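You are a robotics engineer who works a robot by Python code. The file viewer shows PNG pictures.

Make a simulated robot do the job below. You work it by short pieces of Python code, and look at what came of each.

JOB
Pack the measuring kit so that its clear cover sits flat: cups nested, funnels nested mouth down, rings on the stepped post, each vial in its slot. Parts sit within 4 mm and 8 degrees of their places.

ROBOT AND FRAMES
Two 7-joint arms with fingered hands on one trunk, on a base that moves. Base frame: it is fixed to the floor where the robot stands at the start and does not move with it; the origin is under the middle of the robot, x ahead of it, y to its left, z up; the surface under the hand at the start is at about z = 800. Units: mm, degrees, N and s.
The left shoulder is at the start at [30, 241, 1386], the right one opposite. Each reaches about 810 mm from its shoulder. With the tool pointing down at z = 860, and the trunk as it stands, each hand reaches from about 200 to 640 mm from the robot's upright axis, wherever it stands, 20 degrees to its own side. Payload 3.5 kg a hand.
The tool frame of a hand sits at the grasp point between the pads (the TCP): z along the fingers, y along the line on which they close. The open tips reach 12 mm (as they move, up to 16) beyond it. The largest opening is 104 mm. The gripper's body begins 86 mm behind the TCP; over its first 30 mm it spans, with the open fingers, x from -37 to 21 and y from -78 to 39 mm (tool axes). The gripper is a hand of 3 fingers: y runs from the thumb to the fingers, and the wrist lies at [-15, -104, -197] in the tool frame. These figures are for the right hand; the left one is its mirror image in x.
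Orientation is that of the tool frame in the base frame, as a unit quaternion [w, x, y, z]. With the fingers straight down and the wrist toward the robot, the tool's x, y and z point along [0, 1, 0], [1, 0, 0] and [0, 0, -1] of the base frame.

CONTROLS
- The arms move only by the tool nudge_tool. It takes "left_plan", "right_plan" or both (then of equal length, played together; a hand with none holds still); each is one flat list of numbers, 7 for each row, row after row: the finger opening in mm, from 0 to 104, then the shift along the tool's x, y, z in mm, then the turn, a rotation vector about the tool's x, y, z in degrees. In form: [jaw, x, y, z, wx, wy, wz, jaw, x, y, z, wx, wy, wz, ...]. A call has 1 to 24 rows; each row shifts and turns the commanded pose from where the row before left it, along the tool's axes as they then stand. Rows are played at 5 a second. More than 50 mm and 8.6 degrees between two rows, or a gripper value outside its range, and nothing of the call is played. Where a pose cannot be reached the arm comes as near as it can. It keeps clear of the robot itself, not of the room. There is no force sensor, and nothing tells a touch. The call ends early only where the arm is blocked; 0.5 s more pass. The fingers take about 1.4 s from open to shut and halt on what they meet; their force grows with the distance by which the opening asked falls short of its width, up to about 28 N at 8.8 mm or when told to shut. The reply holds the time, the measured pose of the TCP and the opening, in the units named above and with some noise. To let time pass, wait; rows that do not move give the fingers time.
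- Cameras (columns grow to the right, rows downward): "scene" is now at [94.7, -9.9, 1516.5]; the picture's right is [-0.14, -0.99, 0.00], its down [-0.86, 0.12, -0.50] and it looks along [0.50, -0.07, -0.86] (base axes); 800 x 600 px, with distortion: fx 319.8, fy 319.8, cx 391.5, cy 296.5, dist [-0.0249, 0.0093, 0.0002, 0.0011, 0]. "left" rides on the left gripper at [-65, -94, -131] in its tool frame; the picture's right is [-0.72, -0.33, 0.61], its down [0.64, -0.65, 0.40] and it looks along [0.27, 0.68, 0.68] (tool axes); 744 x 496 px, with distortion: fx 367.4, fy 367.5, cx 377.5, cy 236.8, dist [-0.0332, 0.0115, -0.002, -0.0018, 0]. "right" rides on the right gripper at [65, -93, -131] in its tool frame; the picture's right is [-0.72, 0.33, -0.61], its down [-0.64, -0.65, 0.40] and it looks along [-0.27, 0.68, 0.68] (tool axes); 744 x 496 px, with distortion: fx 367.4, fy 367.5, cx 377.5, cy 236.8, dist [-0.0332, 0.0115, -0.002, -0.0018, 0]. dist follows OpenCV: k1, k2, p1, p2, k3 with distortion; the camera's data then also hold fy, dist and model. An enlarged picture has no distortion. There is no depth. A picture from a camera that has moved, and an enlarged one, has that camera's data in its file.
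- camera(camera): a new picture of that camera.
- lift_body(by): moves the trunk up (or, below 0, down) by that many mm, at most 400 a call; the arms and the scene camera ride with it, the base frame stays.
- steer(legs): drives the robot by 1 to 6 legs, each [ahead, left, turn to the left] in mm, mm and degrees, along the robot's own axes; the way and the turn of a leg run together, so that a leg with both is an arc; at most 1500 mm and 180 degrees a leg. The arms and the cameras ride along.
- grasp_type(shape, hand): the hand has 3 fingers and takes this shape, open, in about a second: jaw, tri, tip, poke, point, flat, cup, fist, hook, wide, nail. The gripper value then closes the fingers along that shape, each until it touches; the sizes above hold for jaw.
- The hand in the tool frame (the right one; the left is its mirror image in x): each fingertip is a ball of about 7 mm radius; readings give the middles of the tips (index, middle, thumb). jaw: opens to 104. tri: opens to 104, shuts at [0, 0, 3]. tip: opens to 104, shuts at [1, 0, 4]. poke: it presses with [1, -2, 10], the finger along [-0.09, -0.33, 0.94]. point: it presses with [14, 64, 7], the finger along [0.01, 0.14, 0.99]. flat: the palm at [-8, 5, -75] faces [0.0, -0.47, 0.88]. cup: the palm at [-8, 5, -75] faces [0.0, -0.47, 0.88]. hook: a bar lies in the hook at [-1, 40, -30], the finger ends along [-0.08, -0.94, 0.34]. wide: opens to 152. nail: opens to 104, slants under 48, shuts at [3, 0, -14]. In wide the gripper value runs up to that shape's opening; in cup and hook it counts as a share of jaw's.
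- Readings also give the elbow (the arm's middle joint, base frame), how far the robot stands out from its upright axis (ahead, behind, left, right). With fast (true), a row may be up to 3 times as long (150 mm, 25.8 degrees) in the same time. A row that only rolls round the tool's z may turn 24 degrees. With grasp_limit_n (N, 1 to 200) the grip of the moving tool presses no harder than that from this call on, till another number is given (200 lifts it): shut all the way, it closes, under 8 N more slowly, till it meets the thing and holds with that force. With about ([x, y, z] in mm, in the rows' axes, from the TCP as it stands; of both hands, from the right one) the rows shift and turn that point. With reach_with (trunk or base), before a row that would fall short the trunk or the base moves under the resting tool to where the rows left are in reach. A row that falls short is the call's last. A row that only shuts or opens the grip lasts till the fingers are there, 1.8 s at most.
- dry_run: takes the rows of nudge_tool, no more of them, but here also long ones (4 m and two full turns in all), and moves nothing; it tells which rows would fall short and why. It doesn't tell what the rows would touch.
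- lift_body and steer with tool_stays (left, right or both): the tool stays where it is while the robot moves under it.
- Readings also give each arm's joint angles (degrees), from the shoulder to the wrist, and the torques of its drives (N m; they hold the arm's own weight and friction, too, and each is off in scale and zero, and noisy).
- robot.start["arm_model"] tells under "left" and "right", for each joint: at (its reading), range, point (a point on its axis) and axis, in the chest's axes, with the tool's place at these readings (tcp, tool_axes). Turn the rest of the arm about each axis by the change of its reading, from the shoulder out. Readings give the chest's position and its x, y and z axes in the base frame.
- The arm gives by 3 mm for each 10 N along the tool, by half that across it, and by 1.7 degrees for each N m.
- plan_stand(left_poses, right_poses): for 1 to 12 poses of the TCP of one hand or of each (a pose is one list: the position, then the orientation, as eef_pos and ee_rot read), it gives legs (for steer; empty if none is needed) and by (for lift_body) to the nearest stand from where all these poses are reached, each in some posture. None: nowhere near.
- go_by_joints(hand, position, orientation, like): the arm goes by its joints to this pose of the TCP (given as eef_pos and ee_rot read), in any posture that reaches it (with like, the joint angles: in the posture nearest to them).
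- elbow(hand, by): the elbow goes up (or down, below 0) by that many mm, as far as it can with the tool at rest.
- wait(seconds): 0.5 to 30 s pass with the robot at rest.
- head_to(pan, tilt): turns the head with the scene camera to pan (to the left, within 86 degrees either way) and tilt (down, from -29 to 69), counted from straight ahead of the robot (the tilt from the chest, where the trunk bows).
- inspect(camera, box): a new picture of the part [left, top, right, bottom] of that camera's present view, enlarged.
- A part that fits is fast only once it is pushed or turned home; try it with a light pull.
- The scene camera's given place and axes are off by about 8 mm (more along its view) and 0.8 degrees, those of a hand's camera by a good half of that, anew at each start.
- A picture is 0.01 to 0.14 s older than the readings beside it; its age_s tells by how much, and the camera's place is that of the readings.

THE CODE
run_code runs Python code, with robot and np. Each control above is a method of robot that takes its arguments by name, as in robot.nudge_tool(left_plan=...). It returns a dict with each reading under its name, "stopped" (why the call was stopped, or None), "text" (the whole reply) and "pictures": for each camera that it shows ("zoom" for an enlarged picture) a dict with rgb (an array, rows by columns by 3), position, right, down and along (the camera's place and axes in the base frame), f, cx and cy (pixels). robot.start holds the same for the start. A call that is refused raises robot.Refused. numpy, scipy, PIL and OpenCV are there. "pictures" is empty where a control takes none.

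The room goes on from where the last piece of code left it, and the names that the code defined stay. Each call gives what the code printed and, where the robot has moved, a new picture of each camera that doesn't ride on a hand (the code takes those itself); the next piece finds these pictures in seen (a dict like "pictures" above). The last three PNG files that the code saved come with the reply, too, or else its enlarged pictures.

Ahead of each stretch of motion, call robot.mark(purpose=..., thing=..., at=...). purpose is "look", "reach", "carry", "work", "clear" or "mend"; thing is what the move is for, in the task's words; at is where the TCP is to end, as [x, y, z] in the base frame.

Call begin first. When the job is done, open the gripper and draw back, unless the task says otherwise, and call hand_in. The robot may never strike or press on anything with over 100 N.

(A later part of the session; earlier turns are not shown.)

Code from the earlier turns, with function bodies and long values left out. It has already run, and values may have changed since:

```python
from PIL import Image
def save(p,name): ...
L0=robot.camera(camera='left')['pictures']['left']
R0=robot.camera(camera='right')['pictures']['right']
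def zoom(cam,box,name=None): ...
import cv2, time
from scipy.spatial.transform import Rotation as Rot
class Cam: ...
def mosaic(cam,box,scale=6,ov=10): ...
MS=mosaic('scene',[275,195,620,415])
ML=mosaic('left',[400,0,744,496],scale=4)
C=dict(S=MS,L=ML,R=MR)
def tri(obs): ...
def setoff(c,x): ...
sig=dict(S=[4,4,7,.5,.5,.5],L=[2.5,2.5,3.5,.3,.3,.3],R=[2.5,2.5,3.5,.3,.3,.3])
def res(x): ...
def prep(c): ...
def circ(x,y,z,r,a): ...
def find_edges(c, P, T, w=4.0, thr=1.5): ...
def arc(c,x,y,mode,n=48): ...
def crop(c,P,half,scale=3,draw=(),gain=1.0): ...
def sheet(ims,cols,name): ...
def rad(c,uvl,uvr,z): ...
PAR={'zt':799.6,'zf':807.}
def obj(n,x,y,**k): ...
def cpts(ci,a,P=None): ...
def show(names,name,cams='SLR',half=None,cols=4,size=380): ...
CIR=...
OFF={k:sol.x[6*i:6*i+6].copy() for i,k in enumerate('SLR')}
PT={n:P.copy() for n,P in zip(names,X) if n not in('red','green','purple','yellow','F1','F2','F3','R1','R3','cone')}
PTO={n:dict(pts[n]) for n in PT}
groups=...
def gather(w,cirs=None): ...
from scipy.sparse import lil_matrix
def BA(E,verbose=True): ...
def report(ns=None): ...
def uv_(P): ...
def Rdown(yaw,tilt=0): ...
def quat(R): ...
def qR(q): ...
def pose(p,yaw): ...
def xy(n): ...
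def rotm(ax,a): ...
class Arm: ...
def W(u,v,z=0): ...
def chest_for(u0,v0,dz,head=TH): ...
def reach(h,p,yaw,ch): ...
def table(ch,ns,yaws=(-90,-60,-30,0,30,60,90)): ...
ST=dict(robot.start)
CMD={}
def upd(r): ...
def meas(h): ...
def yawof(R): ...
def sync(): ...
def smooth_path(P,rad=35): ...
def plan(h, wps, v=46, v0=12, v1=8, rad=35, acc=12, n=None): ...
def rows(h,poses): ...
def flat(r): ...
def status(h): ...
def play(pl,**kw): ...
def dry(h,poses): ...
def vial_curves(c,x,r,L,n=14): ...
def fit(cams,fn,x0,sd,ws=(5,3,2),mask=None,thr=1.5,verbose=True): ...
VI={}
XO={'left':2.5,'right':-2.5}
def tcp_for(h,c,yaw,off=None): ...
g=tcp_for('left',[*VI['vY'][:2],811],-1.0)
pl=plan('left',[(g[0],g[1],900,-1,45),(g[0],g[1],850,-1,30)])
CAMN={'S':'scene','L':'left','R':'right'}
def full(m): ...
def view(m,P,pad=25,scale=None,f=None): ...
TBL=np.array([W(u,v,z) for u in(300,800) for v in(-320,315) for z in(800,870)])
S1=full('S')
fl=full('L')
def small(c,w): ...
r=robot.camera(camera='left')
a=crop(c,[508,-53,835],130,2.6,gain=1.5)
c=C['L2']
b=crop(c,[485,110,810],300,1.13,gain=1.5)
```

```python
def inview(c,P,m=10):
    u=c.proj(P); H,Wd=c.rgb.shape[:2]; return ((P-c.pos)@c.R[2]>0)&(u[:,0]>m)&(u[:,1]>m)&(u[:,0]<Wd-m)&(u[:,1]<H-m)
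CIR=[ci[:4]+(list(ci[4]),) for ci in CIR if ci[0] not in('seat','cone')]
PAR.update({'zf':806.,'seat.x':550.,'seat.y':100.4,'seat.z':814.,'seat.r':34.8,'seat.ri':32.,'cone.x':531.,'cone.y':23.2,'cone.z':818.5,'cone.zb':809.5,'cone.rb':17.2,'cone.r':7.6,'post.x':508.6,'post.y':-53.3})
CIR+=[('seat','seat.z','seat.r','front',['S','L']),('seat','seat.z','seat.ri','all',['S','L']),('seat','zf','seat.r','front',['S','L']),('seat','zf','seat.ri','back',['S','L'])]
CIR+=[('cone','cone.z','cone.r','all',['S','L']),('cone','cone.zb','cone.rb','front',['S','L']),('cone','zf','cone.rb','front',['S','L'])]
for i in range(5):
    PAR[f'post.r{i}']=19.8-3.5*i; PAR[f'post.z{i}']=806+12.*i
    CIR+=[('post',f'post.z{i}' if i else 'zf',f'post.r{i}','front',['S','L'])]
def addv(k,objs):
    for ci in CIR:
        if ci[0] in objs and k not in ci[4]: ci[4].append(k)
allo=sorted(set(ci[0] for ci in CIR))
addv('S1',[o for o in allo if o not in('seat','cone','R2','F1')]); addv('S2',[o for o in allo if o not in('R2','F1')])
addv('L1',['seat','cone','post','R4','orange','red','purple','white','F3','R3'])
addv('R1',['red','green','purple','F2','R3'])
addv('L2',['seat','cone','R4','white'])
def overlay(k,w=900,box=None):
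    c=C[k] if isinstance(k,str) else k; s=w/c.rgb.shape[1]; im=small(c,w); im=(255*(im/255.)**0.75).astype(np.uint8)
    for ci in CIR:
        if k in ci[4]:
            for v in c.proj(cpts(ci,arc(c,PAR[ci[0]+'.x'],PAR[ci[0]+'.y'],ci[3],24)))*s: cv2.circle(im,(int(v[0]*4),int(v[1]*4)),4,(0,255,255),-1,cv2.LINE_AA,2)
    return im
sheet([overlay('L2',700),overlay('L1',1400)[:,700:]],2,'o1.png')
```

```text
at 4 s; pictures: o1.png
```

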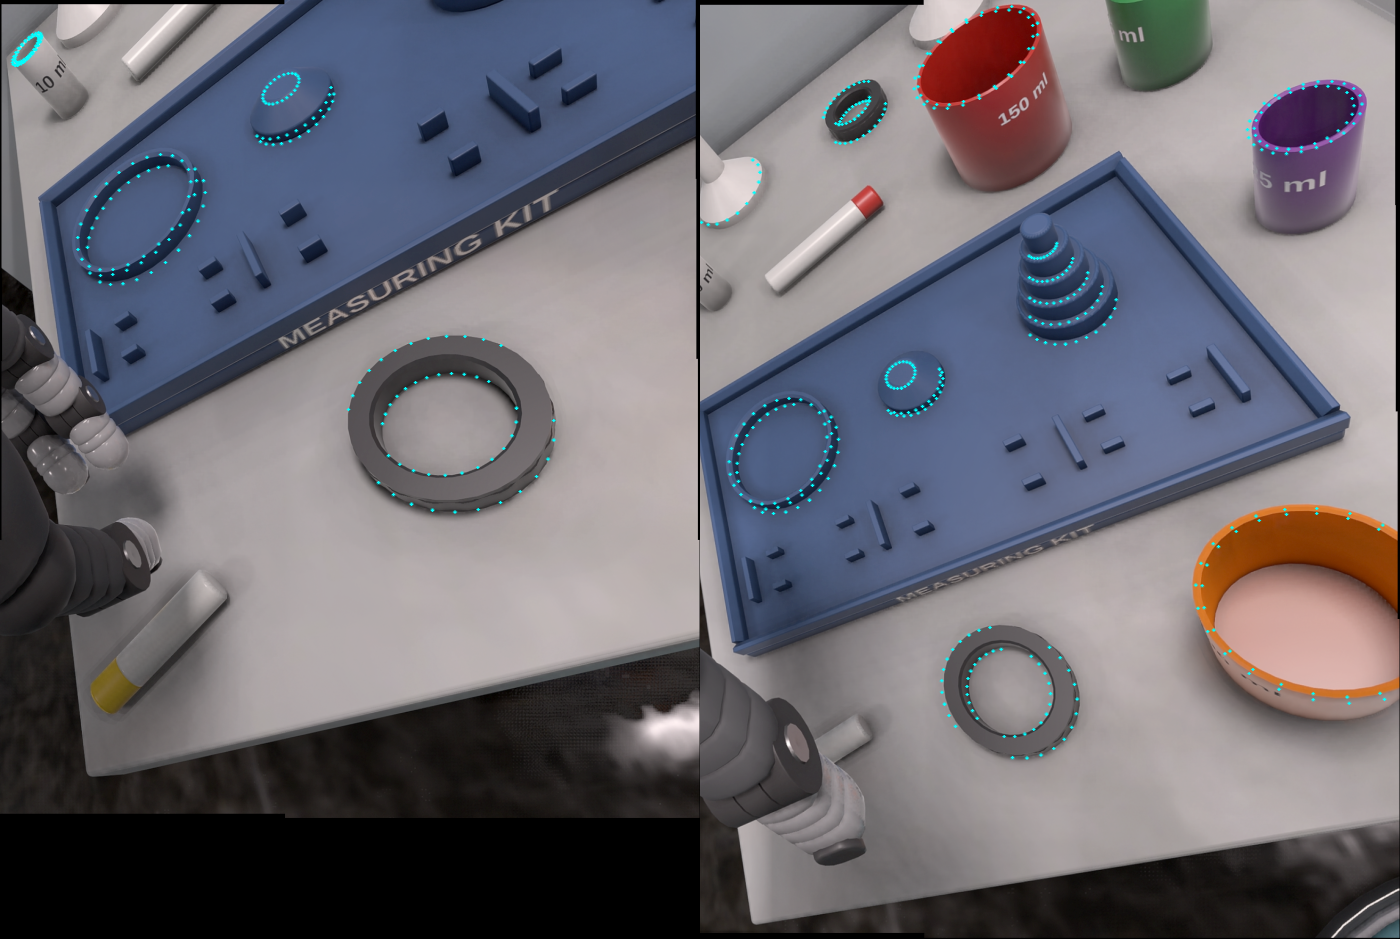

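```python
def obj_curves(n):
    cs=[ci for ci in CIR if ci[0]==n]
    def fn(c,x,cs=cs):
        P=[];T=[]
        for ci in cs:
            a=arc(c,PAR[n+'.x'],PAR[n+'.y'],ci[3],32); P.append(circ(x[0],x[1],PAR[ci[1]],PAR[ci[2]],a)); T.append(np.stack([-np.sin(a),np.cos(a),0*a],1))
        return np.vstack(P),np.vstack(T)
    return fn
PAR.update({'orange.z':859.6,'orange.r':26.3,'orange.ri':24.3,'orange.x':352.4,'orange.y':-17.5})
x=fit([C[k] for k in('S','L','L1','S1')],obj_curves('orange'),xy('orange'),[3,3],ws=(2,1.5)); PAR['orange.x'],PAR['orange.y']=x
for k in C: C[k].sv=[.3,.3,.3,.06,.06,.06]
for w in (4,3,2.5,2): BA(gather(w),w==2)
report()
for k in C: print(k,C[k].dv)
```

```text
fit [352.91 -17.45] inl 157/212
rms 0.1778952016001118 3
S [-8.33 -1.73  5.59 -0.63  0.65 -0.35] sd [1.72 1.59 2.05 0.06 0.1  0.14]
L [ 1.07 -0.3   4.09  0.03  0.13  0.39] sd [1.59 1.57 1.99 0.1  0.09 0.12]
R [ 2.32  2.41 -5.29 -0.09  0.36 -0.12] sd [1.62 1.6  2.   0.12 0.09 0.12]
F1 {'x': 444.4, 'y': -406.4, 'z': 849.4, 'r': 21.0, 'rs': 4.0, 'rsi': 2.3, 'zs': 805.3}
F2 {'x': 750.9, 'y': -152.9, 'z': 853.1, 'r': 25.5, 'rs': 7.0, 'rsi': 5.2, 'zs': 805.0}
F3 {'x': 783.8, 'y': 28.6, 'z': 857.7, 'r': 30.0, 'rs': 9.2, 'rsi': 9.2, 'zs': 804.7}
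F4 {'x': 333.4, 'y': -183.6, 'z': 861.0, 'r': 34.5, 'rs': 13.0, 'rsi': 11.3, 'zs': 804.8}
R1 {'x': 532.4, 'y': -430.5, 'r': 14.0, 'ri': 7.1}
R2 {'x': 709.5, 'y': -287.2, 'r': 17.5, 'ri': 10.7}
R3 {'x': 743.3, 'y': -70.0, 'r': 21.0, 'ri': 14.2}
R4 {'x': 387.2, 'y': 73.9, 'r': 24.4, 'ri': 17.4}
R5 {'x': 307.7, 'y': -278.7, 'r': 27.9, 'ri': 21.0}
cone {'x': 530.6, 'y': 23.2, 'z': 821.0, 'r': 7.6, 'rb': 16.9, 'zb': 812.0}
green {'x': 593.9, 'y': -175.2, 'z': 851.1, 'r': 19.2, 'ri': 17.1}
orange {'x': 353.3, 'y': -17.3, 'z': 859.3, 'r': 26.3, 'ri': 24.4}
post {'x': 510.1, 'y': -53.2, 'z': 868.5, 'r': 5.5, 'r0': 19.9, 'z0': 806.0, 'r1': 16.4, 'z1': 819.2, 'r2': 12.9, 'z2': 831.2, 'r3': 9.4, 'z3': 843.1, 'r4': 5.9, 'z4': 855.1}
purple {'x': 482.8, 'y': -141.4, 'z': 847.0, 'r': 15.6, 'ri': 13.5}
red {'x': 620.2, 'y': -103.2, 'z': 863.0, 'r': 29.9, 'ri': 27.9}
seat {'x': 550.1, 'y': 100.3, 'z': 813.6, 'r': 33.2, 'ri': 31.9}
white {'x': 706.3, 'y': 83.1, 'z': 843.1, 'r': 9.9, 'ri': 9.9}
yellow {'x': 694.0, 'y': -364.9, 'z': 855.1, 'r': 22.8, 'ri': 20.7}
{'zt': 797.7, 'zf': 807.1, 'zr': 808.2}
S [ 0.03 -0.13  0.02 -0.    0.    0.  ]
L [ 0.35 -0.14 -0.13 -0.02 -0.01 -0.02]
R [ 0.02 -0.12 -0.03 -0.07  0.02 -0.03]
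S1 [-0.07  0.11 -0.04 -0.    0.   -0.  ]
L1 [-0.5   0.26  0.16  0.06  0.03  0.05]
R1 [ 0.02  0.16 -0.01  0.07 -0.01  0.03]
L2 [ 0.16 -0.12  0.   -0.05 -0.01 -0.01]
S2 [-0.01  0.01  0.03 -0.    0.   -0.01]
at 4 s; pictures: none, as the robot has not moved
```

```python
PAR.update({'F3.rs':10.,'F3.rsi':8.2,'F3.z':857.,'white.r':12.,'white.ri':10.,'seat.r':34.8})
for ci in CIR:
    if ci[0]=='white' and 'L2' in ci[4]: ci[4].remove('L2')
def ball(c,P,r=7,n=24):
    v=P-c.pos; v/=np.linalg.norm(v); a=np.cross(v,[0,0,1.]); a/=np.linalg.norm(a); b=np.cross(v,a); t=np.linspace(0,2*np.pi,n,endpoint=False)[:,None]
    return P+r*(a*np.cos(t)+b*np.sin(t))
def tips(h,st=None):
    st=st or ST; return np.array(st[h+'_eef_pos'])+np.array(st[h+'_fingertips'])@qR(st[h+'_ee_rot']).T
p,R=meas('left'); c=view('L',np.vstack([tips('left'),[*VI['vY'][:2],804]]),30)
print((c.pos0-p)@R)
fnv=lambda c,x: vial_curves(c,[x[0],x[1],PAR['zt']+6,x[2],0],5.9,54.8)
x=fit([C['L2']],fnv,VI['vY'][[0,1,3]],[5,5,5]); x2=fit([MS,ML],fnv,VI['vY'][[0,1,3]],[5,5,5])
a=crop(c,p,140,2.2,[ball(c,t) for t in tips('left')],1.3)
tt=np.array([403.2,92.1,971.3])+np.array(robot.start['left_fingertips'])@Rdown(0).T
b=crop(C['L1'],tt[2],100,3,[ball(C['L1'],t) for t in tt],1.3)
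d=crop(C['L1'],tt[0],100,3,[ball(C['L1'],t) for t in tt],1.3)
sheet([a,b,d],3,'o1.png')
```

```text
[ -66.12  -93.43 -131.02]
fit [404.85 162.55 -97.42] inl 10/10
fit [406.15 162.77 -91.01] inl 84/84
at 4 s; pictures: o1.png
```

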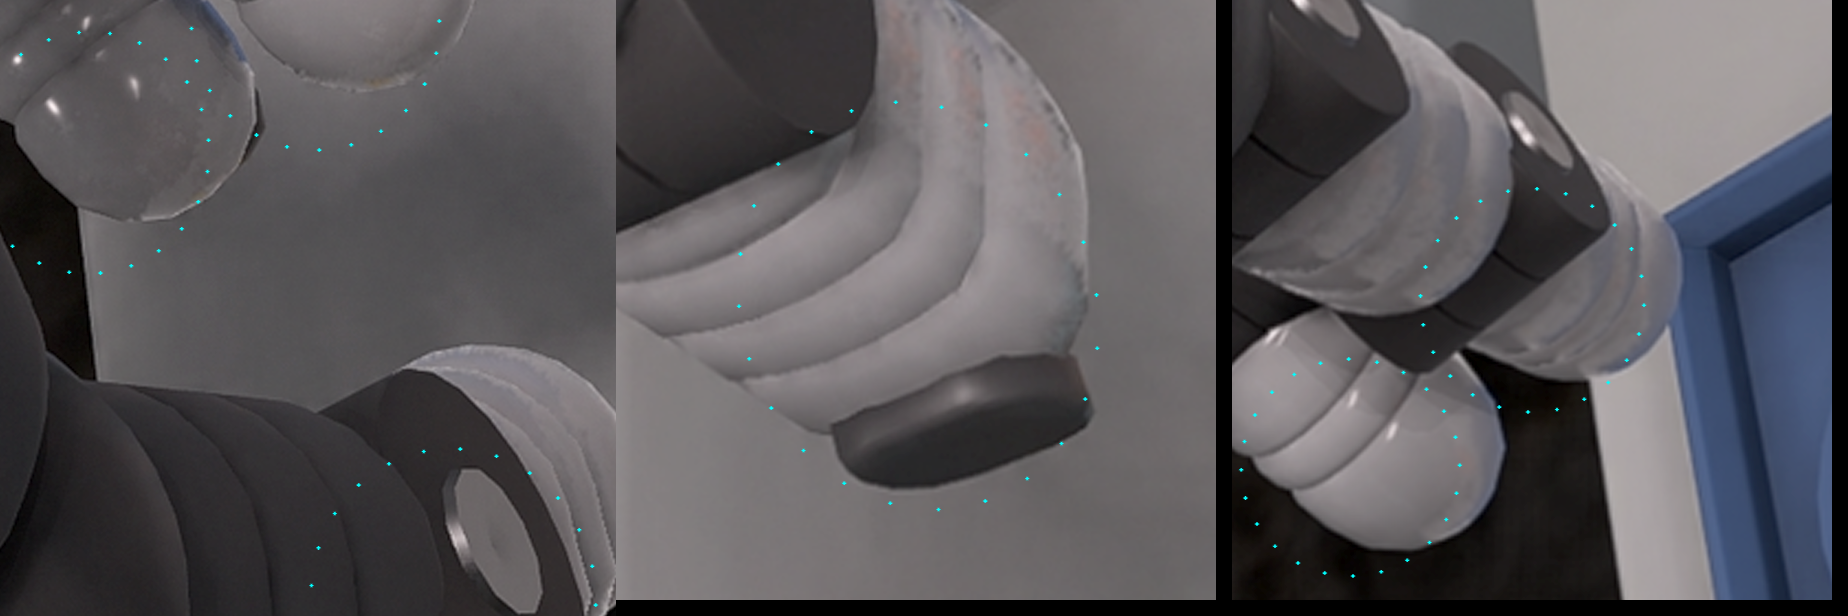

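```python
MOUNT={}
for m,h,c in(('L','left',Cam(L0)),('R','right',Cam(R0))):
    p=np.array(robot.start[h+'_eef_pos']); R=qR(robot.start[h+'_ee_rot']); MOUNT[h]=((c.pos0-p)@R,c.R0@R); print(MOUNT[h])
def settled(h):
    c=Cam(robot.camera(camera=h)['pictures'][h]); t,Rm=MOUNT[h]; R=c.R0.T@Rm; return c.pos0-R@t,R
for i in range(3):
    p,R=settled('left'); print(p,np.degrees(Rot.from_matrix(R@CMD['left'][1].T).as_rotvec()))
print(CMD['left'][0])
c=C['L2']; x=fit([c],fnv,x2,[5,5,5],thr=0.6)
sheet([crop(c,[406,163,804],170,1.6,[fnv(c,x2)[0]],1.3),crop(c,[406,163,804],170,1.6,[fnv(c,x)[0]],1.3)],2,'o1.png')
```

```text
(array([ -65.39,  -92.71, -131.64]), array([[-0.72, -0.33,  0.61],
       [ 0.64, -0.65,  0.4 ],
       [ 0.27,  0.68,  0.68]]))
(array([  63.31,  -94.29, -131.56]), array([[-0.72,  0.33, -0.61],
       [-0.64, -0.65,  0.4 ],
       [-0.27,  0.68,  0.68]]))
[403.89 160.17 850.48] [-0.25  0.44 -0.14]
[403.89 160.17 850.48] [-0.25  0.44 -0.14]
[403.89 160.17 850.48] [-0.25  0.44 -0.14]
[405.58 160.17 850.  ]
fit [407.57 161.83 -88.63] inl 12/17
at 4 s; pictures: o1.png
```

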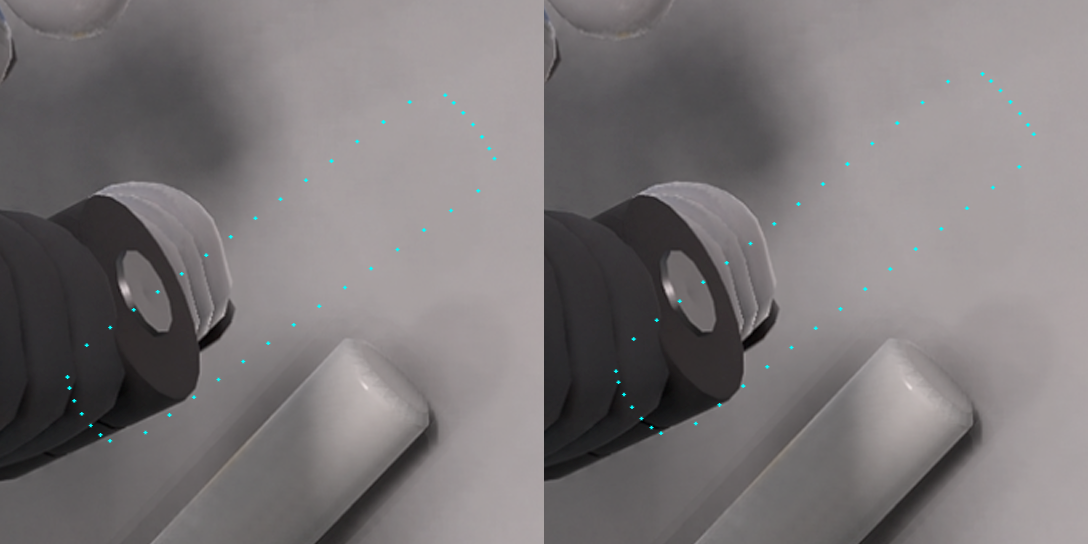

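```python
c=C['L2']; s=c.rgb.shape[1]/700
print(c.onz(np.array([(102,700),(215,583)])*s,803.7))
ims=[crop(C[k],[395,165,804],h,150/h,[fnv(C[k],x2)[0]],1.3) for k,h in(('S',130),('S1',130),('S2',130),('L',200),('L1',250),('L2',400))]
sheet(ims,6,'o1.png')
print(C['L2'].pos,C['L2'].rgb.shape,C['L2'].cx,C['L2'].cy)
```

```text
[[378.74 210.7  803.7 ]
 [388.07 156.53 803.7 ]]
[313.54  97.08 979.71] (1538, 1314, 3) 176.0 730.0
at 4 s; pictures: o1.png
```

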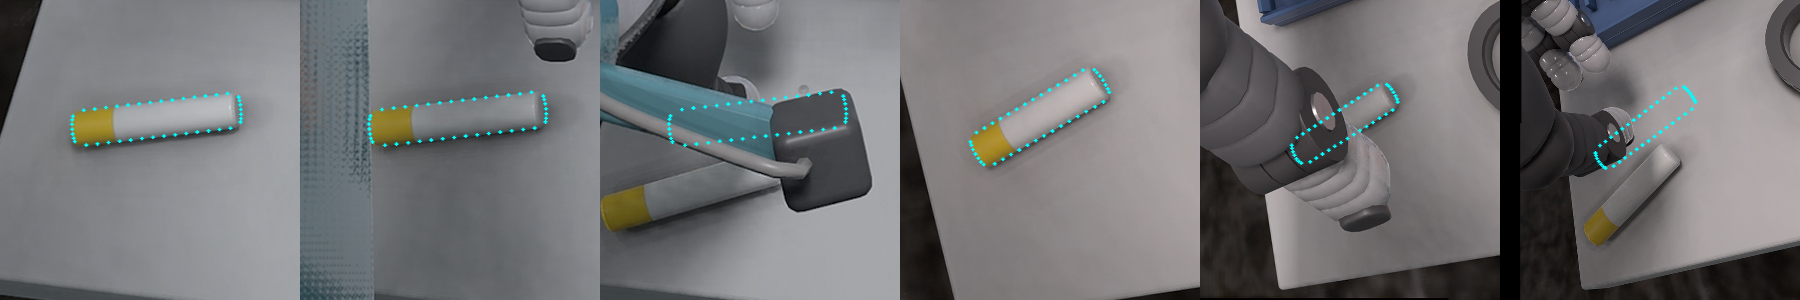

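```python
x=fit([C['L2']],fnv,[383.4,183.6,-80.2],[5,5,5],thr=0.8); VY=x
def diffimg(a,b,z=810):
    H,Wd=b.rgb.shape[:2]; uu=np.array([(0,0),(Wd,0),(Wd,H),(0,H)],float)*0.5+[Wd/4,H/4]
    Hm=cv2.getPerspectiveTransform(a.proj(b.onz(uu,z)).astype(np.float32),uu.astype(np.float32))
    wa=cv2.warpPerspective(a.rgb,Hm,(Wd,H)); return cv2.absdiff(wa,b.rgb)
d=diffimg(C['S1'],C['S2']); d=cv2.resize((d.astype(int)*3).clip(0,255).astype(np.uint8),(800,int(800*d.shape[0]/d.shape[1])),interpolation=cv2.INTER_AREA)
sheet([d,crop(C['L2'],[*x[:2],804],200,1.2,[fnv(C['L2'],x)[0]],1.3)],2,'o1.png')
```

```text
fit [383.61 183.79 -79.95] inl 36/42
at 4 s; pictures: o1.png
```

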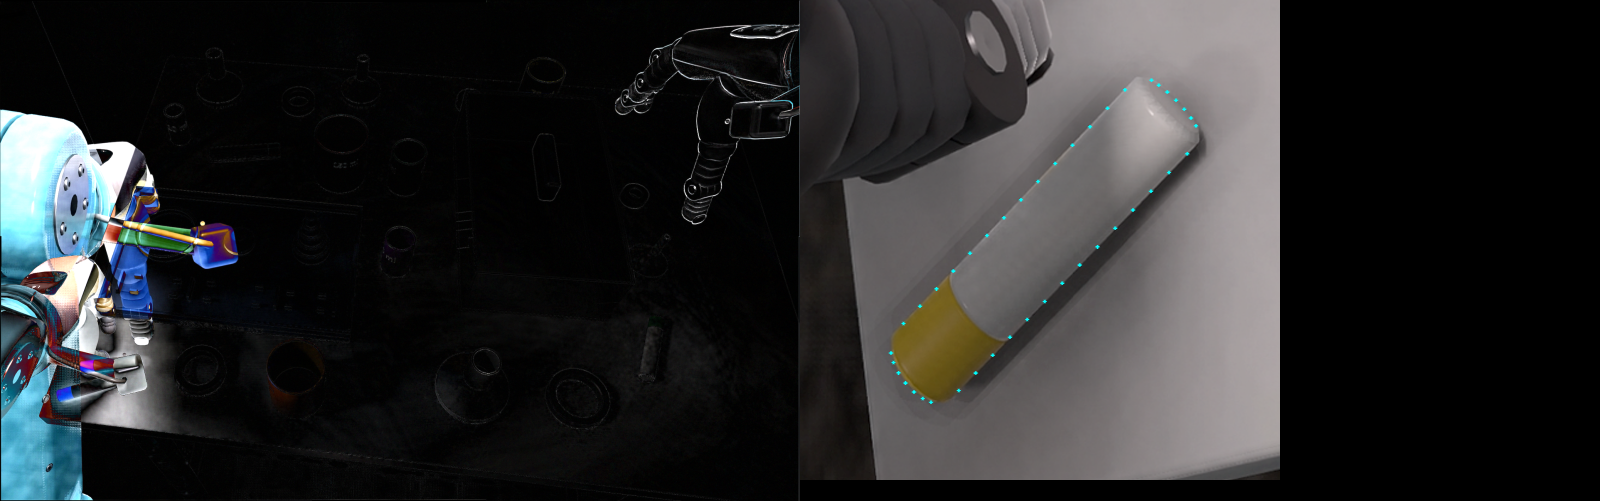

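```python
Mx=np.diag([-1.,1,1]); RmL=MOUNT['left'][1]; RmR=MOUNT['right'][1]
RmR_asL=np.diag([-1.,1,1])@RmR@Mx
print(np.degrees(Rot.from_matrix(RmL.T@RmR_asL).as_rotvec()))
Rm=Rot.from_matrix([RmL,RmR_asL]).mean().as_matrix()
MOUNT={'left':(np.array([-65,-93.5,-131.]),Rm),'right':(np.array([65,-93.5,-131.]),np.diag([-1.,1,1])@Rm@Mx)}
LOG=[]; SET={}
def post(h):
    p,R=settled(h); SET[h]=(p,R); pm,Rr=meas(h); c,Rc=CMD[h]
    LOG.append((h,(pm-p)@R,np.degrees(Rot.from_matrix(R.T@Rr).as_rotvec())))
    print(' settled',p,'err',p-c,'rot',np.degrees(Rot.from_matrix(R@Rc.T).as_rotvec())); return p,R
yw=VY[2]+90; g=tcp_for('left',[*VY[:2],807.5],yw)
robot.mark(purpose='reach',thing='yellow vial',at=flat(g))
play({'left':plan('left',[(g[0],g[1],838,yw,30),(*g,yw,30)],rad=20,v1=6)})
p,R=post('left')
c=view('L',np.vstack([tips('left'),[*VY[:2],804]]),45)
sheet([crop(c,[*VY[:2],808],240,1.1,[fnv(c,VY)[0]]+[ball(c,t) for t in p+np.array(ST['left_fingertips'])@R.T],1.3)],1,'o1.png')
```

```text
[ 0.12 -0.01 -0.01]
6 rows
left pos [383.2 181.7 813. ] yaw 9.8 err [-0.84  0.37  5.5 ] rot [-0.19  0.31 -0.23] w 29.4 tips [[-6.2, 20.0, 4.3], [10.4, 21.6, 3.8], [0.2, -22.6, 2.9]] t 6.0
 settled [382.96 180.27 812.12] err [-1.08 -1.06  4.62] rot [-0.2   0.28 -0.21]
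at 6 s; pictures: scene, o1.png
```

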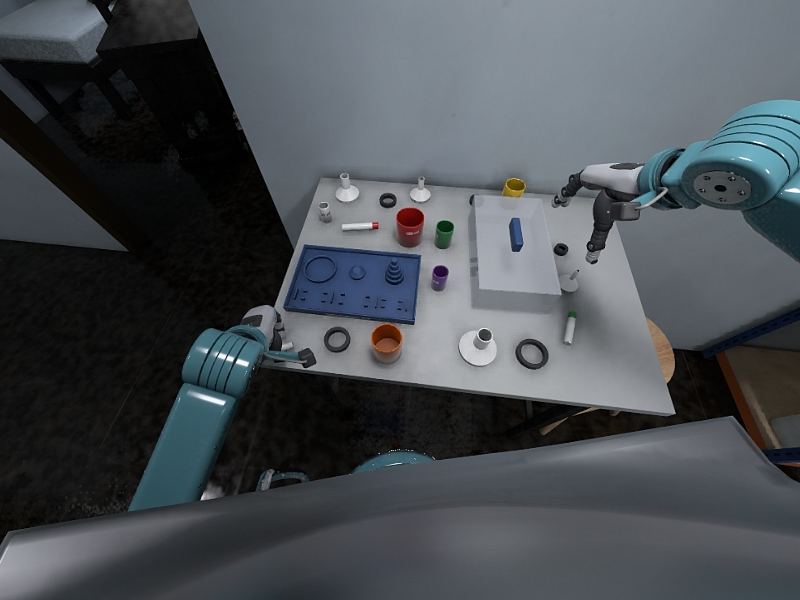

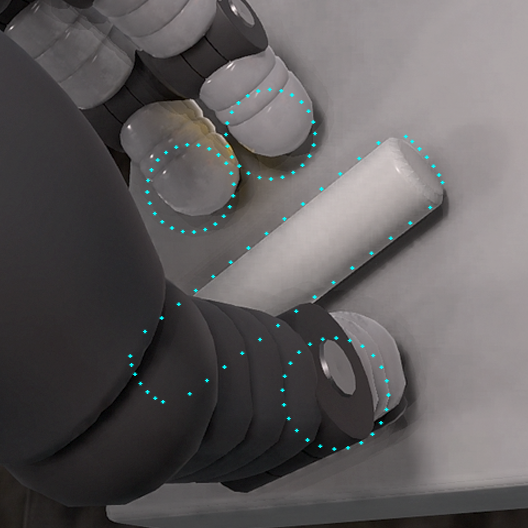

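```python
def grip(h,jaw,lim=None,extra=0):
    p,R=CMD[h]; kw={} if lim is None else dict(grasp_limit_n=lim)
    return play({h:[(p,R,jaw)]*(1+extra)},**kw)
C['L3']=mosaic('left',[320,0,744,496],scale=3); C['L3'].mount='L'; setoff(C['L3'],OFF['L'])
p,R=CMD['left']; q=p+[0,0,4.6]
play({'left':[(q,R,27),(q,R,0)]},grasp_limit_n=8)
p,R=post('left')
c=view('L',np.vstack([tips('left'),[*VY[:2],804]]),55)
sheet([crop(c,[*VY[:2],808],240,1.1,[ball(c,t) for t in p+np.array(ST['left_fingertips'])@R.T],1.3)],1,'o1.png')
```

```text
2 rows
left pos [383.3 181.6 809.7] yaw 9.8 err [-0.74  0.27 -2.4 ] rot [-0.1   0.24 -0.23] w 22.8 tips [[-5.7, 14.8, 3.1], [10.2, 17.9, 2.8], [-0.5, -10.5, 0.5]] t 6.9
 settled [382.9  181.23 812.66] err [-1.15 -0.1   0.56] rot [-0.12  0.2  -0.09]
at 7 s; pictures: scene, o1.png
```

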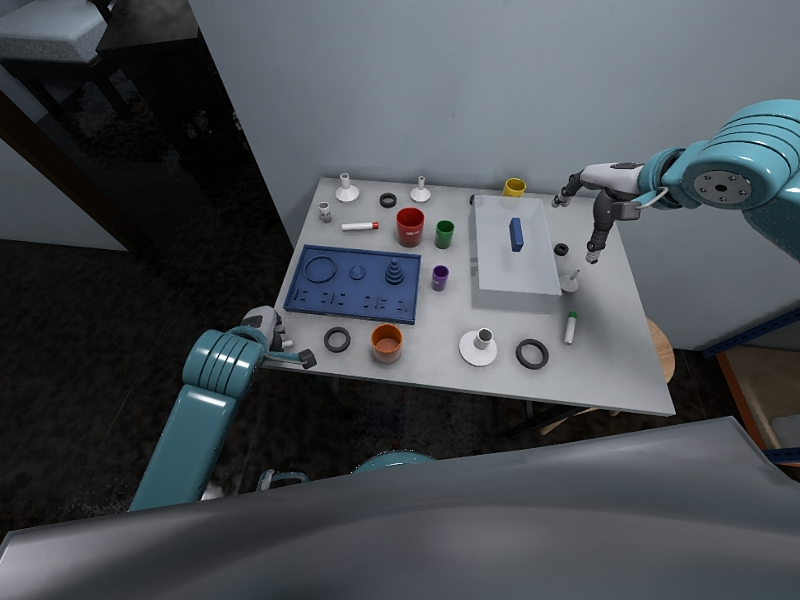

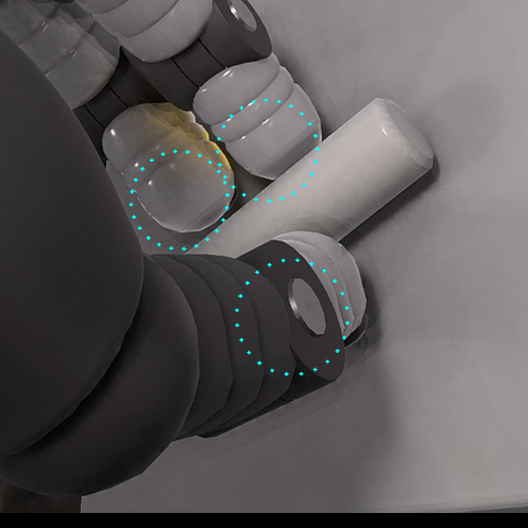

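```python
def rest(t=0.5): return upd(robot.wait(seconds=t))
rest(); status('left'); p,R=post('left')
c=view('L',np.vstack([tips('left'),[*VY[:2],804]]),55)
cs=view('S',np.vstack([tips('left'),[*VY[:2],804]]),25)
sheet([crop(c,[*VY[:2],808],240,1.1,[ball(c,t) for t in p+np.array(ST['left_fingertips'])@R.T],1.3),crop(cs,[*VY[:2],815],200,1.3,[],1.3)],2,'o1.png')
```

```text
left pos [383.3 181.6 810. ] yaw 9.8 err [-0.74  0.27 -2.1 ] rot [-0.1   0.24 -0.23] w 17.7 tips [[-6.0, 12.8, 2.6], [10.9, 14.9, 2.6], [-1.2, -9.7, 1.0]] t 7.4
 settled [382.92 181.22 813.07] err [-1.13 -0.1   0.97] rot [-0.11  0.19 -0.09]
at 7 s; pictures: scene, o1.png
```

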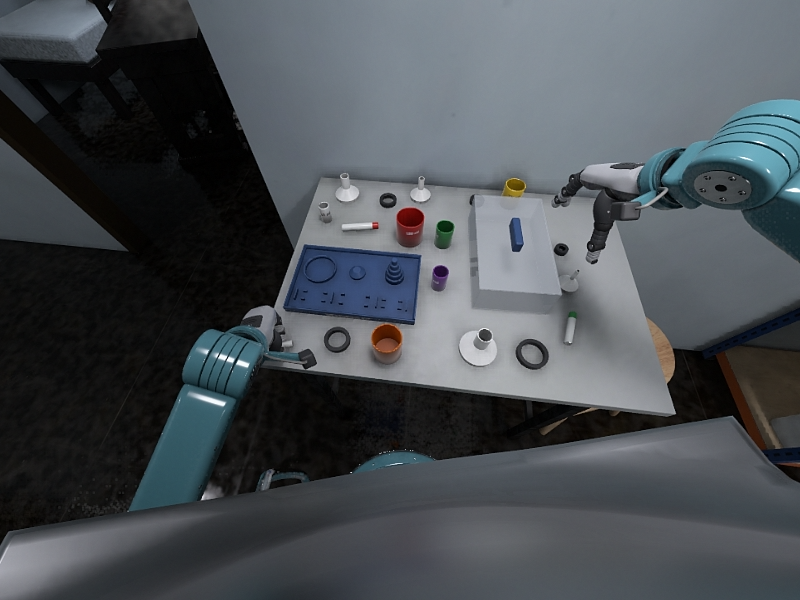

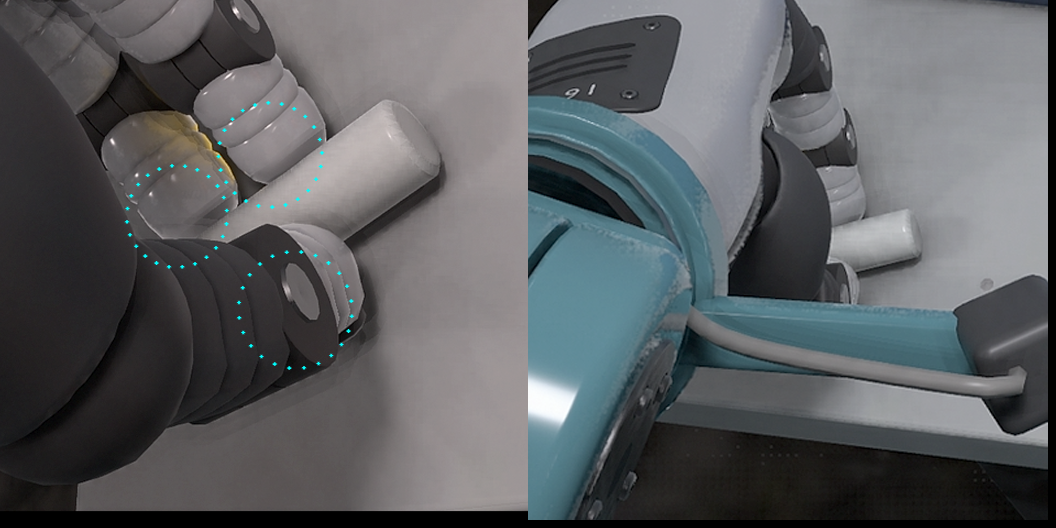

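```python
c0=c
robot.mark(purpose='carry',thing='yellow vial',at=flat(W(438.3,79.6,825)))
p,R=CMD['left']
play({'left':[(p+[0,0,z],R,0) for z in (6,14,22)]})
p,R=post('left')
c=view('L',np.vstack([tips('left'),p]),55)
sheet([crop(c,p+[0,0,-5],240,1.1,[],1.3)],1,'o1.png')
```

```text
3 rows
left pos [383.  182.6 833. ] yaw 10.0 err [-1.04  1.27 -1.1 ] rot [-0.26  0.22 -0.07] w 13.8 tips [[-5.9, 11.9, 3.6], [11.1, 13.0, 3.0], [-1.7, -9.3, 2.6]] t 8.4
 settled [381.69 180.81 833.7 ] err [-2.35 -0.51 -0.4 ] rot [-0.07  0.08 -0.17]
at 8 s; pictures: scene, o1.png
```

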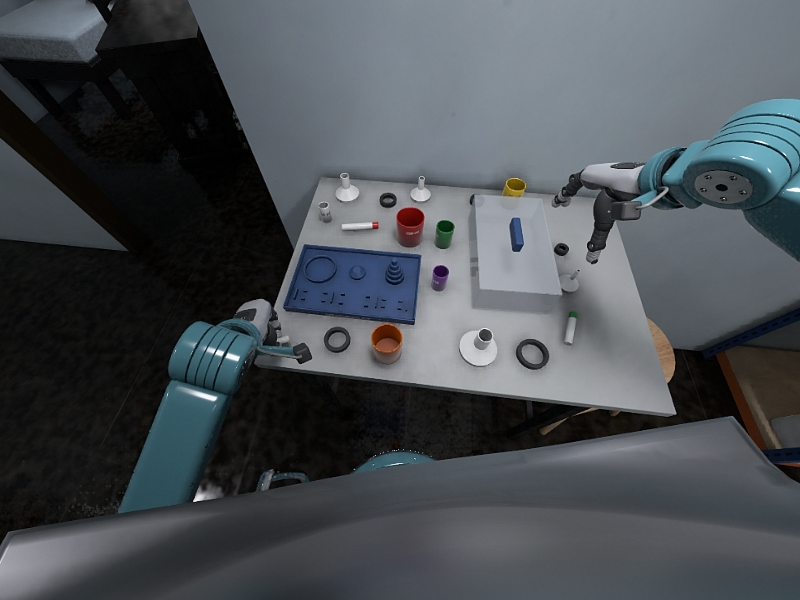

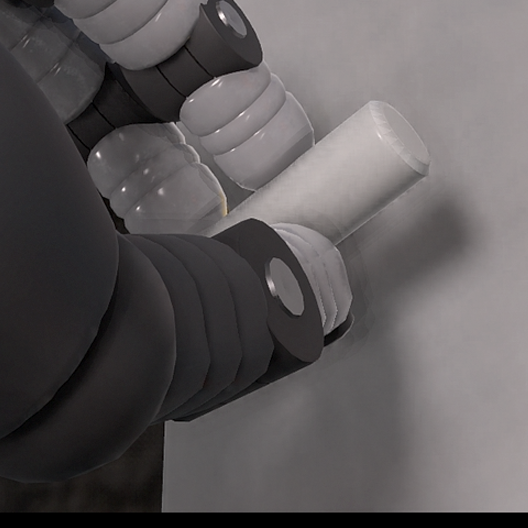

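```python
import inspect as _i
PRIOR={'zt':(800.,0.25)}
_src_note='BA with priors'
def BA(E,verbose=True):
    keys=sorted(set([k for ci,*_ in E for k in (ci[0]+'.x',ci[0]+'.y',ci[1],ci[2])])); pn=list(PT); ck=list(C)
    x0=np.r_[np.concatenate([OFF[k] for k in 'SLR']),np.concatenate([getattr(C[k],'dv',np.zeros(6)) for k in ck]),[PAR[k] for k in keys],np.concatenate([PT[n] for n in pn])]
    i1=18; i2=i1+6*len(ck); i3=i2+len(keys); ki={k:i2+i for i,k in enumerate(keys)}; pi={n:i3+3*i for i,n in enumerate(pn)}
    pm=x0.copy(); ps=np.full(len(x0),30.)
    for k,(m,s) in PRIOR.items():
        if k in ki: pm[ki[k]]=m; ps[ki[k]]=s
    def cidx(k): m='SLR'.index(C[k].mount); j=ck.index(k); return list(range(6*m,6*m+6))+list(range(i1+6*j,i1+6*j+6))
    def f(x,dep=None):
        out=[]
        def add(r,d):
            out.append(np.atleast_1d(r))
            if dep is not None: dep.append((len(out[-1]),d))
        for i,k in enumerate('SLR'): add(x[6*i:6*i+6]/sig[k],list(range(6*i,6*i+6)))
        for j,k in enumerate(ck):
            m='SLR'.index(C[k].mount); dv=x[i1+6*j:i1+6*j+6]; setoff(C[k],x[6*m:6*m+6]+dv)
            add(dv/getattr(C[k],'sv',[.45,.45,.45,.08,.08,.08]),list(range(i1+6*j,i1+6*j+6)))
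        P=dict(PAR); P.update({k:x[i] for k,i in ki.items()})
        for ci,k,a,uv,n in E:
            d=((C[k].proj(cpts(ci,a,P))-uv)*n).sum(1)/2.0
            add(d/np.sqrt(np.sqrt(1+(d/0.4)**2)),cidx(k)+[ki[q] for q in (ci[0]+'.x',ci[0]+'.y',ci[1],ci[2])])
        for n in pn:
            for k,uv in PTO[n].items():
                d=(C[k].proj(x[pi[n]:pi[n]+3])[0]-uv)/1.2
                add(d/np.sqrt(np.sqrt(1+(d/1.)**2)),cidx(k)+list(range(pi[n],pi[n]+3)))
        for gi,g in enumerate(groups):
            ii=[pi[n]+2 for n in g]+([ki['zt']] if gi==0 and 'zt' in ki else []); z=x[ii]; add((z-z.mean())/0.25,ii)
        add(((x-pm)/ps)[i2:],[])
        if dep is not None: dep[-1]=('diag',None)
        return np.concatenate(out)
    dep=[]; r0=f(x0,dep); S=lil_matrix((len(r0),len(x0)),dtype=int); r=0
    for m,d in dep:
        if m=='diag':
            for q in range(len(x0)-i2): S[r+q,i2+q]=1
        else: S[r:r+m,d]=1; r+=m
    from scipy.optimize._numdiff import approx_derivative, group_columns
    S=S.tocsr(); grp=group_columns(S); x=x0.copy()
    for it in range(8):
        J=approx_derivative(f,x,sparsity=(S,grp),method='2-point',abs_step=1e-4); rr=f(x)
        H=(J.T@J).toarray(); dx=-np.linalg.solve(H+1e-6*np.eye(len(x)),J.T@rr); x=x+dx*0.9
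        if np.abs(dx).max()<0.01: break
    rr=f(x); sd=np.sqrt(np.diag(np.linalg.inv(H)))
    for i,k in enumerate('SLR'): OFF[k]=x[6*i:6*i+6].copy()
    for j,k in enumerate(ck): C[k].dv=x[i1+6*j:i1+6*j+6].copy()
    PAR.update({k:float(x[i]) for k,i in ki.items()})
    for n in pn: PT[n]=x[pi[n]:pi[n]+3].copy()
    if verbose: print('rms %.3f'%np.sqrt(np.mean(rr**2)),it); [print(k,OFF[k],'sd',sd[6*i:6*i+3]) for i,k in enumerate('SLR')]
for i,n in enumerate(['red','orange','yellow','green','purple','white']):
    PRIOR[n+'.r']=(29.9-3.58*i,0.05); PRIOR[n+'.ri']=(27.9-3.58*i,0.05)
for i,n in enumerate(['F1','F2','F3','F4']): PRIOR[n+'.rs']=(4+3.*i,0.03); PRIOR[n+'.rsi']=(2.2+3.*i,0.03); PRIOR[n+'.r']=(21+4.5*i,.05)
PRIOR['seat.r']=(34.8,0.1)
for k in C: C[k].sv=[.45,.45,.45,.08,.08,.08]
addv('L3',['R4'])
for w in (3,2.5,2): BA(gather(w),w==2)
report(['seat','cone','post','red','orange','R4','R5'])
for k in C: print(k,C[k].dv)
# tray frame
def trayframe():
    d=xy('seat')-xy('post'); a=np.arctan2(d[1],d[0])-np.pi/2; return np.r_[(xy('seat')+xy('post'))/2,np.degrees(a)]
TF=trayframe(); print(TF,np.linalg.norm(xy('seat')-xy('post')))
def T2W(P,tf=None):
    tf=TF if tf is None else tf; P=np.atleast_2d(np.array(P,float)); a=np.radians(tf[2]); ca,sa=np.cos(a),np.sin(a)
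    return np.c_[tf[0]+ca*P[:,0]-sa*P[:,1],tf[1]+sa*P[:,0]+ca*P[:,1],P[:,2]]
def W2T(P,tf=None):
    tf=TF if tf is None else tf; P=np.atleast_2d(np.array(P,float)); a=np.radians(tf[2]); ca,sa=np.cos(a),np.sin(a); x=P[:,0]-tf[0]; y=P[:,1]-tf[1]
    return np.c_[ca*x+sa*y,-sa*x+ca*y,P[:,2]]
for n in ['trFL','trFR']+[f'k{i}' for i in range(1,13)]: print(n,W2T(PT[n])[0],end=' ')
print(W2T(MS.onz([(236,692),(222,741),(413,711),(402,760),(628,734),(620,784),(775,749),(769,799)],PAR['zf']+6)))
print(W2T(MS.onz([(263,465),(845,521),(169,785),(809,853)],PT['trFL'][2])))
```

```text
rms 0.164 3
S [-7.98 -2.06  3.2  -0.61  0.65 -0.33] sd [1.57 1.43 1.05]
L [ 0.19 -0.64  1.7   0.05  0.12  0.4 ] sd [1.23 1.4  1.16]
R [ 3.34  2.1  -7.5  -0.08  0.37 -0.09] sd [1.25 1.47 1.29]
seat {'x': 549.0, 'y': 100.1, 'z': 815.4, 'r': 34.8, 'ri': 31.9}
cone {'x': 529.3, 'y': 23.1, 'z': 823.2, 'r': 7.6, 'rb': 16.9, 'zb': 814.2}
post {'x': 508.8, 'y': -53.3, 'z': 868.5, 'r': 5.5, 'r0': 19.9, 'z0': 806.0, 'r1': 16.4, 'z1': 821.5, 'r2': 12.9, 'z2': 833.4, 'r3': 9.4, 'z3': 845.4, 'r4': 5.9, 'z4': 857.4}
red {'x': 618.9, 'y': -103.2, 'z': 865.3, 'r': 29.9, 'ri': 27.9}
orange {'x': 352.1, 'y': -17.5, 'z': 861.6, 'r': 26.3, 'ri': 24.3}
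R4 {'x': 386.0, 'y': 73.8, 'r': 24.4, 'ri': 17.4}
R5 {'x': 306.6, 'y': -278.8, 'r': 27.9, 'ri': 20.9}
{'zt': 800.0, 'zf': 809.3, 'zr': 810.5}
S [ 0.04 -0.2   0.03 -0.    0.01 -0.  ]
L [ 0.45 -0.16 -0.08 -0.01  0.02 -0.03]
R [ 0.05 -0.11 -0.03 -0.07  0.03 -0.03]
S1 [-0.1   0.15 -0.05 -0.01  0.   -0.  ]
L1 [-0.61  0.41  0.2   0.07  0.01  0.05]
R1 [ 0.06  0.18 -0.1   0.07 -0.01  0.02]
L2 [ 0.21 -0.07  0.08 -0.03 -0.02 -0.  ]
S2 [-0.03  0.03  0.03 -0.01  0.01 -0.01]
L3 [-0.04 -0.21 -0.17 -0.02 -0.    0.01]
[528.92  23.41 -14.67] 158.64035852750555
trFL [ 58.35 129.16 818.01] trFR [  57.38 -130.74  818.01] k1 [-55.87  97.94 813.09] k2 [-74.57  98.1  813.1 ] k3 [-56.06  55.77 813.1 ] k4 [-74.99  55.97 813.11] k5 [-55.4   19.64 814.11] k6 [-76.1   19.67 814.11] k7 [-55.81 -31.45 814.12] k8 [-76.3  -31.5  814.11] k9 [-58.72 -64.74 814.74] k10 [-75.44 -64.59 814.74] k11 [-59.09 -97.56 814.74] k12 [-75.8  -97.43 814.74] [[ -53.91  114.14  815.25]
 [ -76.94  114.31  815.25]
 [ -54.46   39.01  815.25]
 [ -77.18   39.04  815.25]
 [ -55.08  -50.84  815.25]
 [ -77.91  -50.78  815.25]
 [ -55.17 -111.36  815.25]
 [ -77.78 -111.22  815.25]]
[[  58.6   129.15  818.01]
 [  57.27 -130.62  818.01]
 [-100.12  129.74  818.01]
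 [-100.61 -129.32  818.01]]
at 8 s; pictures: none, as the robot has not moved
```

```python
TP=dict(zf=809.3,us=-65.3,vG=76.8,vR=-5.9,vY=-81.1,cG=21.05,cR=25.55,cY=16.45,gG=9.4,gR=10.3,gY=8.35,hG=5.,hR=6.,hY=4.5,sG=37.6,sR=45.,sY=30.2,ct=1.25,cl=4.,st=1.25,sl=11.5,sh=6.,
        seatv=79.3,postv=-79.3,conev=0.,seatz=815.4,seatr=34.8,seatri=31.9,conez=823.2,coner=7.6,conezb=814.2,conerb=16.9,pr=19.9,pdr=3.5,pdz=12.,
        uF=58.2,uN=-100.2,vE=129.8,rt=5.,rz=818.)
def box_edges(cam,cu,cv,hu,hv,z0,z1,n=3):
    P=[];T=[]; t=np.linspace(-0.6,0.6,n)
    for s in(1,-1):
        fu=(cam[0]-(cu+s*hu))*s>8; fv=(cam[1]-(cv+s*hv))*s>8
        m=n if hv>3 else 1; tt=t if m>1 else np.zeros(1)
        for z in([z0] if fu else [z1] if (cam[0]-(cu+s*hu))*s<-8 else []):
            P.append(np.c_[np.full(m,cu+s*hu),cv+tt*hv,np.full(m,z)]); T.append(np.tile([0,1,0],(m,1)))
        m=n if hu>3 else 1; tt=t if m>1 else np.zeros(1)
        for z in([z0] if fv else [z1] if (cam[1]-(cv+s*hv))*s<-8 else []):
            P.append(np.c_[cu+tt*hu,np.full(m,cv+s*hv),np.full(m,z)]); T.append(np.tile([1,0,0],(m,1)))
        if fv or fu:
            pass
    return P,T
def tray_local(cam,p,parts,p0=None):
    p0=p0 or p; P=[];T=[]; zf=p['zf']
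    def box(cu,cv,hu,hv,z1,cu0,cv0):
        a,b=box_edges(cam+[cu-cu0,cv-cv0,0],cu,cv,hu,hv,zf,z1); P.extend(a); T.extend(b)
    def ring(v,z,r,mode,n=24):
        a0=np.arctan2(cam[1]-v0,cam[0]); a={'all':np.linspace(0,2*np.pi,n,endpoint=False),'front':a0+np.radians(np.linspace(-70,70,n//2)),'back':a0+np.pi+np.radians(np.linspace(-60,60,n//2))}[mode]
        P.append(circ(0,v,z,r,a)); T.append(np.stack([-np.sin(a),np.cos(a),0*a],1))
    for k in 'GRY':
        if k in parts:
            for su in(1,-1):
                for sv in(1,-1): box(p['us']+su*p['g'+k],p['v'+k]+sv*p['c'+k],p['ct'],p['cl'],zf+p['h'+k],p0['us']+su*p0['g'+k],p0['v'+k]+sv*p0['c'+k])
    for k,sv in(('G',1),('R',1),('R',-1),('Y',-1)):
        if k in parts or (k=='R' and {1:'G',-1:'Y'}[sv] in parts): box(p['us'],p['v'+k]+sv*p['s'+k],p['sl'],p['st'],zf+p['sh'],p0['us'],p0['v'+k]+sv*p0['s'+k])
    if 's' in parts:
        v0=79.3; ring(p['seatv'],p['seatz'],p['seatri'],'all'); ring(p['seatv'],zf,p['seatr'],'front'); ring(p['seatv'],zf,p['seatri'],'back')
    if 'c' in parts:
        v0=0; ring(p['conev'],p['conez'],p['coner'],'all',12); ring(p['conev'],p['conezb'],p['conerb'],'front'); ring(p['conev'],zf,p['conerb'],'front')
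    for i in range(5):
        if 'p' in parts or str(i) in parts: v0=-79.3; ring(p['postv'],zf+p['pdz']*i,p['pr']-p['pdr']*i,'front',20)
    if 'r' in parts:
        t=np.linspace(-0.9,0.9,14); um=(p['uF']+p['uN'])/2; uh=(p['uF']-p['uN'])/2
        def lineV(u,z): P.append(np.c_[np.full(14,u),t*120,np.full(14,z)]); T.append(np.tile([0,1,0],(14,1)))
        def lineU(v,z): P.append(np.c_[-21+t*70,np.full(14,v),np.full(14,z)]); T.append(np.tile([1,0,0],(14,1)))
        lineV(p['uF'],p['rz']); lineV(p['uF']-p['rt'],zf)
        for s in(1,-1):
            if cam[1]*s<105: lineU(s*p['vE'],p['rz']); lineU(s*(p['vE']-p['rt']),zf)
        if cam[0]<-130: lineV(p['uN'],PAR['zt'])
    return np.vstack(P),np.vstack(T).astype(float)
def tray_curves(c,tf,p=None,parts='GRYscpr',p0=None):
    P,T=tray_local(W2T(c.pos0)[0],p or TP,parts,p0 or TP); return T2W(P,tf),T2W(T,[0,0,tf[2]])
def fit_tray(cams,keys,ws):
    global TF
    TP0=dict(TP)
    fn=lambda c,x: tray_curves(c,x[:3],{**TP0,**dict(zip(keys,x[3:]))},p0=TP0)
    x=fit(cams,fn,np.r_[TF,[TP[k] for k in keys]],[3,3,1]+[1.]*len(keys),ws=ws,thr=1.0,verbose=False)
    TF=x[:3].copy(); TP.update(dict(zip(keys,map(float,x[3:]))))
TF[2]=-14.95
keys=[k for k in TP if k not in('conev',)]
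t=time.time(); fit_tray([C[k] for k in('L','L1','L2','S','S2')],keys,(2,1.5,1)); print(TF,{k:round(v,1) for k,v in TP.items()},time.time()-t)
def draw(c,P,w,half=None,cen=None,gain=1.4):
    if cen is None:
        u=c.proj(P); u=u[inview(c,P,0)]; half=np.ptp(u,axis=0).max()/2+10; cen=c.onz((u.min(0)+u.max(0))/2,810)[0]
    return crop(c,cen,half,w/2/half,[P],gain)
c=C['L2']; a=draw(c,tray_curves(c,TF)[0],700,380,T2W([-45,60,810])[0]); c=C['L1']; b=draw(c,tray_curves(c,TF)[0],700,330,T2W([-25,-65,810])[0])
sheet([a,b],2,'o1.png')
```

```text
[529.32  23.06 -15.03] {'zf': 809.2, 'us': -66.3, 'vG': 76.4, 'vR': -6.2, 'vY': -81.0, 'cG': 21.1, 'cR': 25.5, 'cY': 16.5, 'gG': 9.3, 'gR': 10.3, 'gY': 8.3, 'hG': 7.4, 'hR': 8.3, 'hY': 6.3, 'sG': 37.7, 'sR': 45.1, 'sY': 29.9, 'ct': 0.1, 'cl': 3.6, 'st': 1.2, 'sl': 10.7, 'sh': 9.1, 'seatv': 80.1, 'postv': -79.1, 'conev': 0.0, 'seatz': 815.4, 'seatr': 34.3, 'seatri': 31.1, 'conez': 823.2, 'coner': 7.6, 'conezb': 814.1, 'conerb': 16.8, 'pr': 19.8, 'pdr': 3.5, 'pdz': 12.1, 'uF': 58.2, 'uN': -101.7, 'vE': 130.2, 'rt': 5.2, 'rz': 818.1} 67.06386947631836
at 8 s; pictures: o1.png
```

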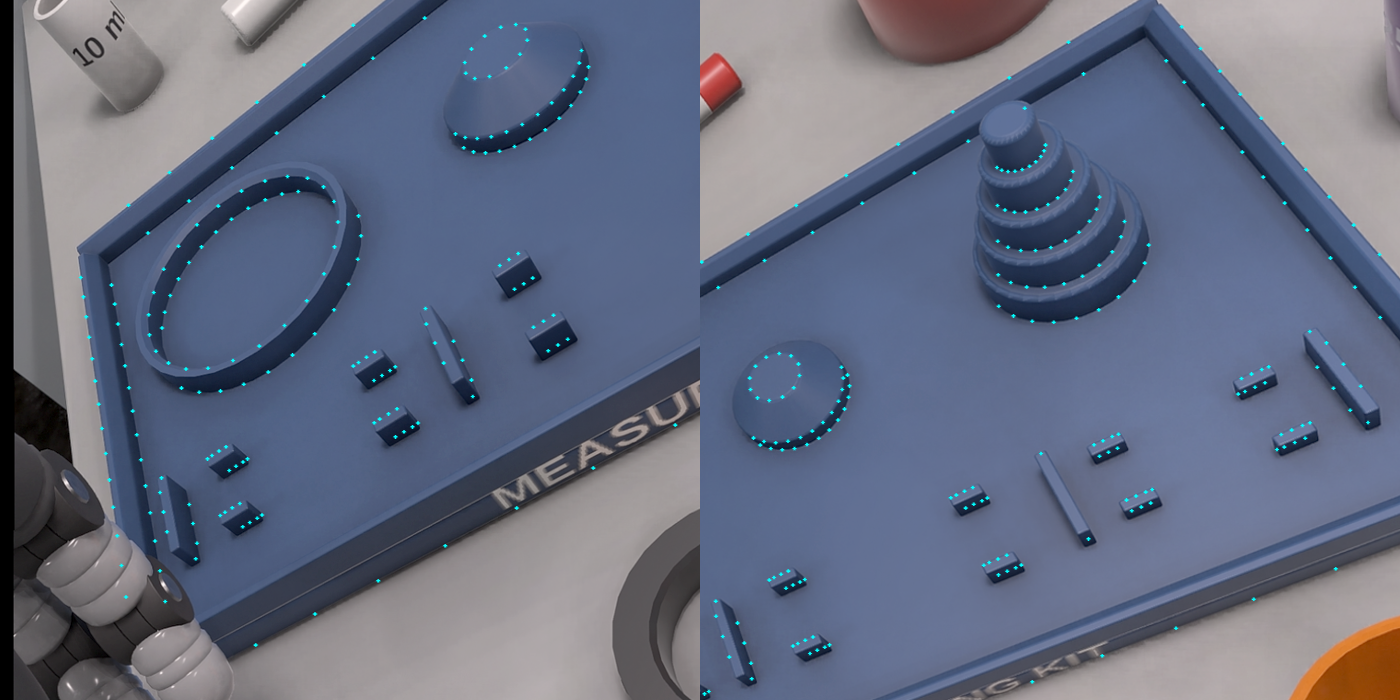

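```python
cen=T2W([-66,-42,812])[0]
CR={}
ims=[]
for k,h in(('L2',150),('L1',110)):
    c=C[k]; ims.append(crop(c,cen,h,350/h,[],1.6)); CR[k]=(c.proj(cen)[0]-h,350/h)
sheet(ims,2,'o1.png')
```

```text
at 8 s; pictures: o1.png
```

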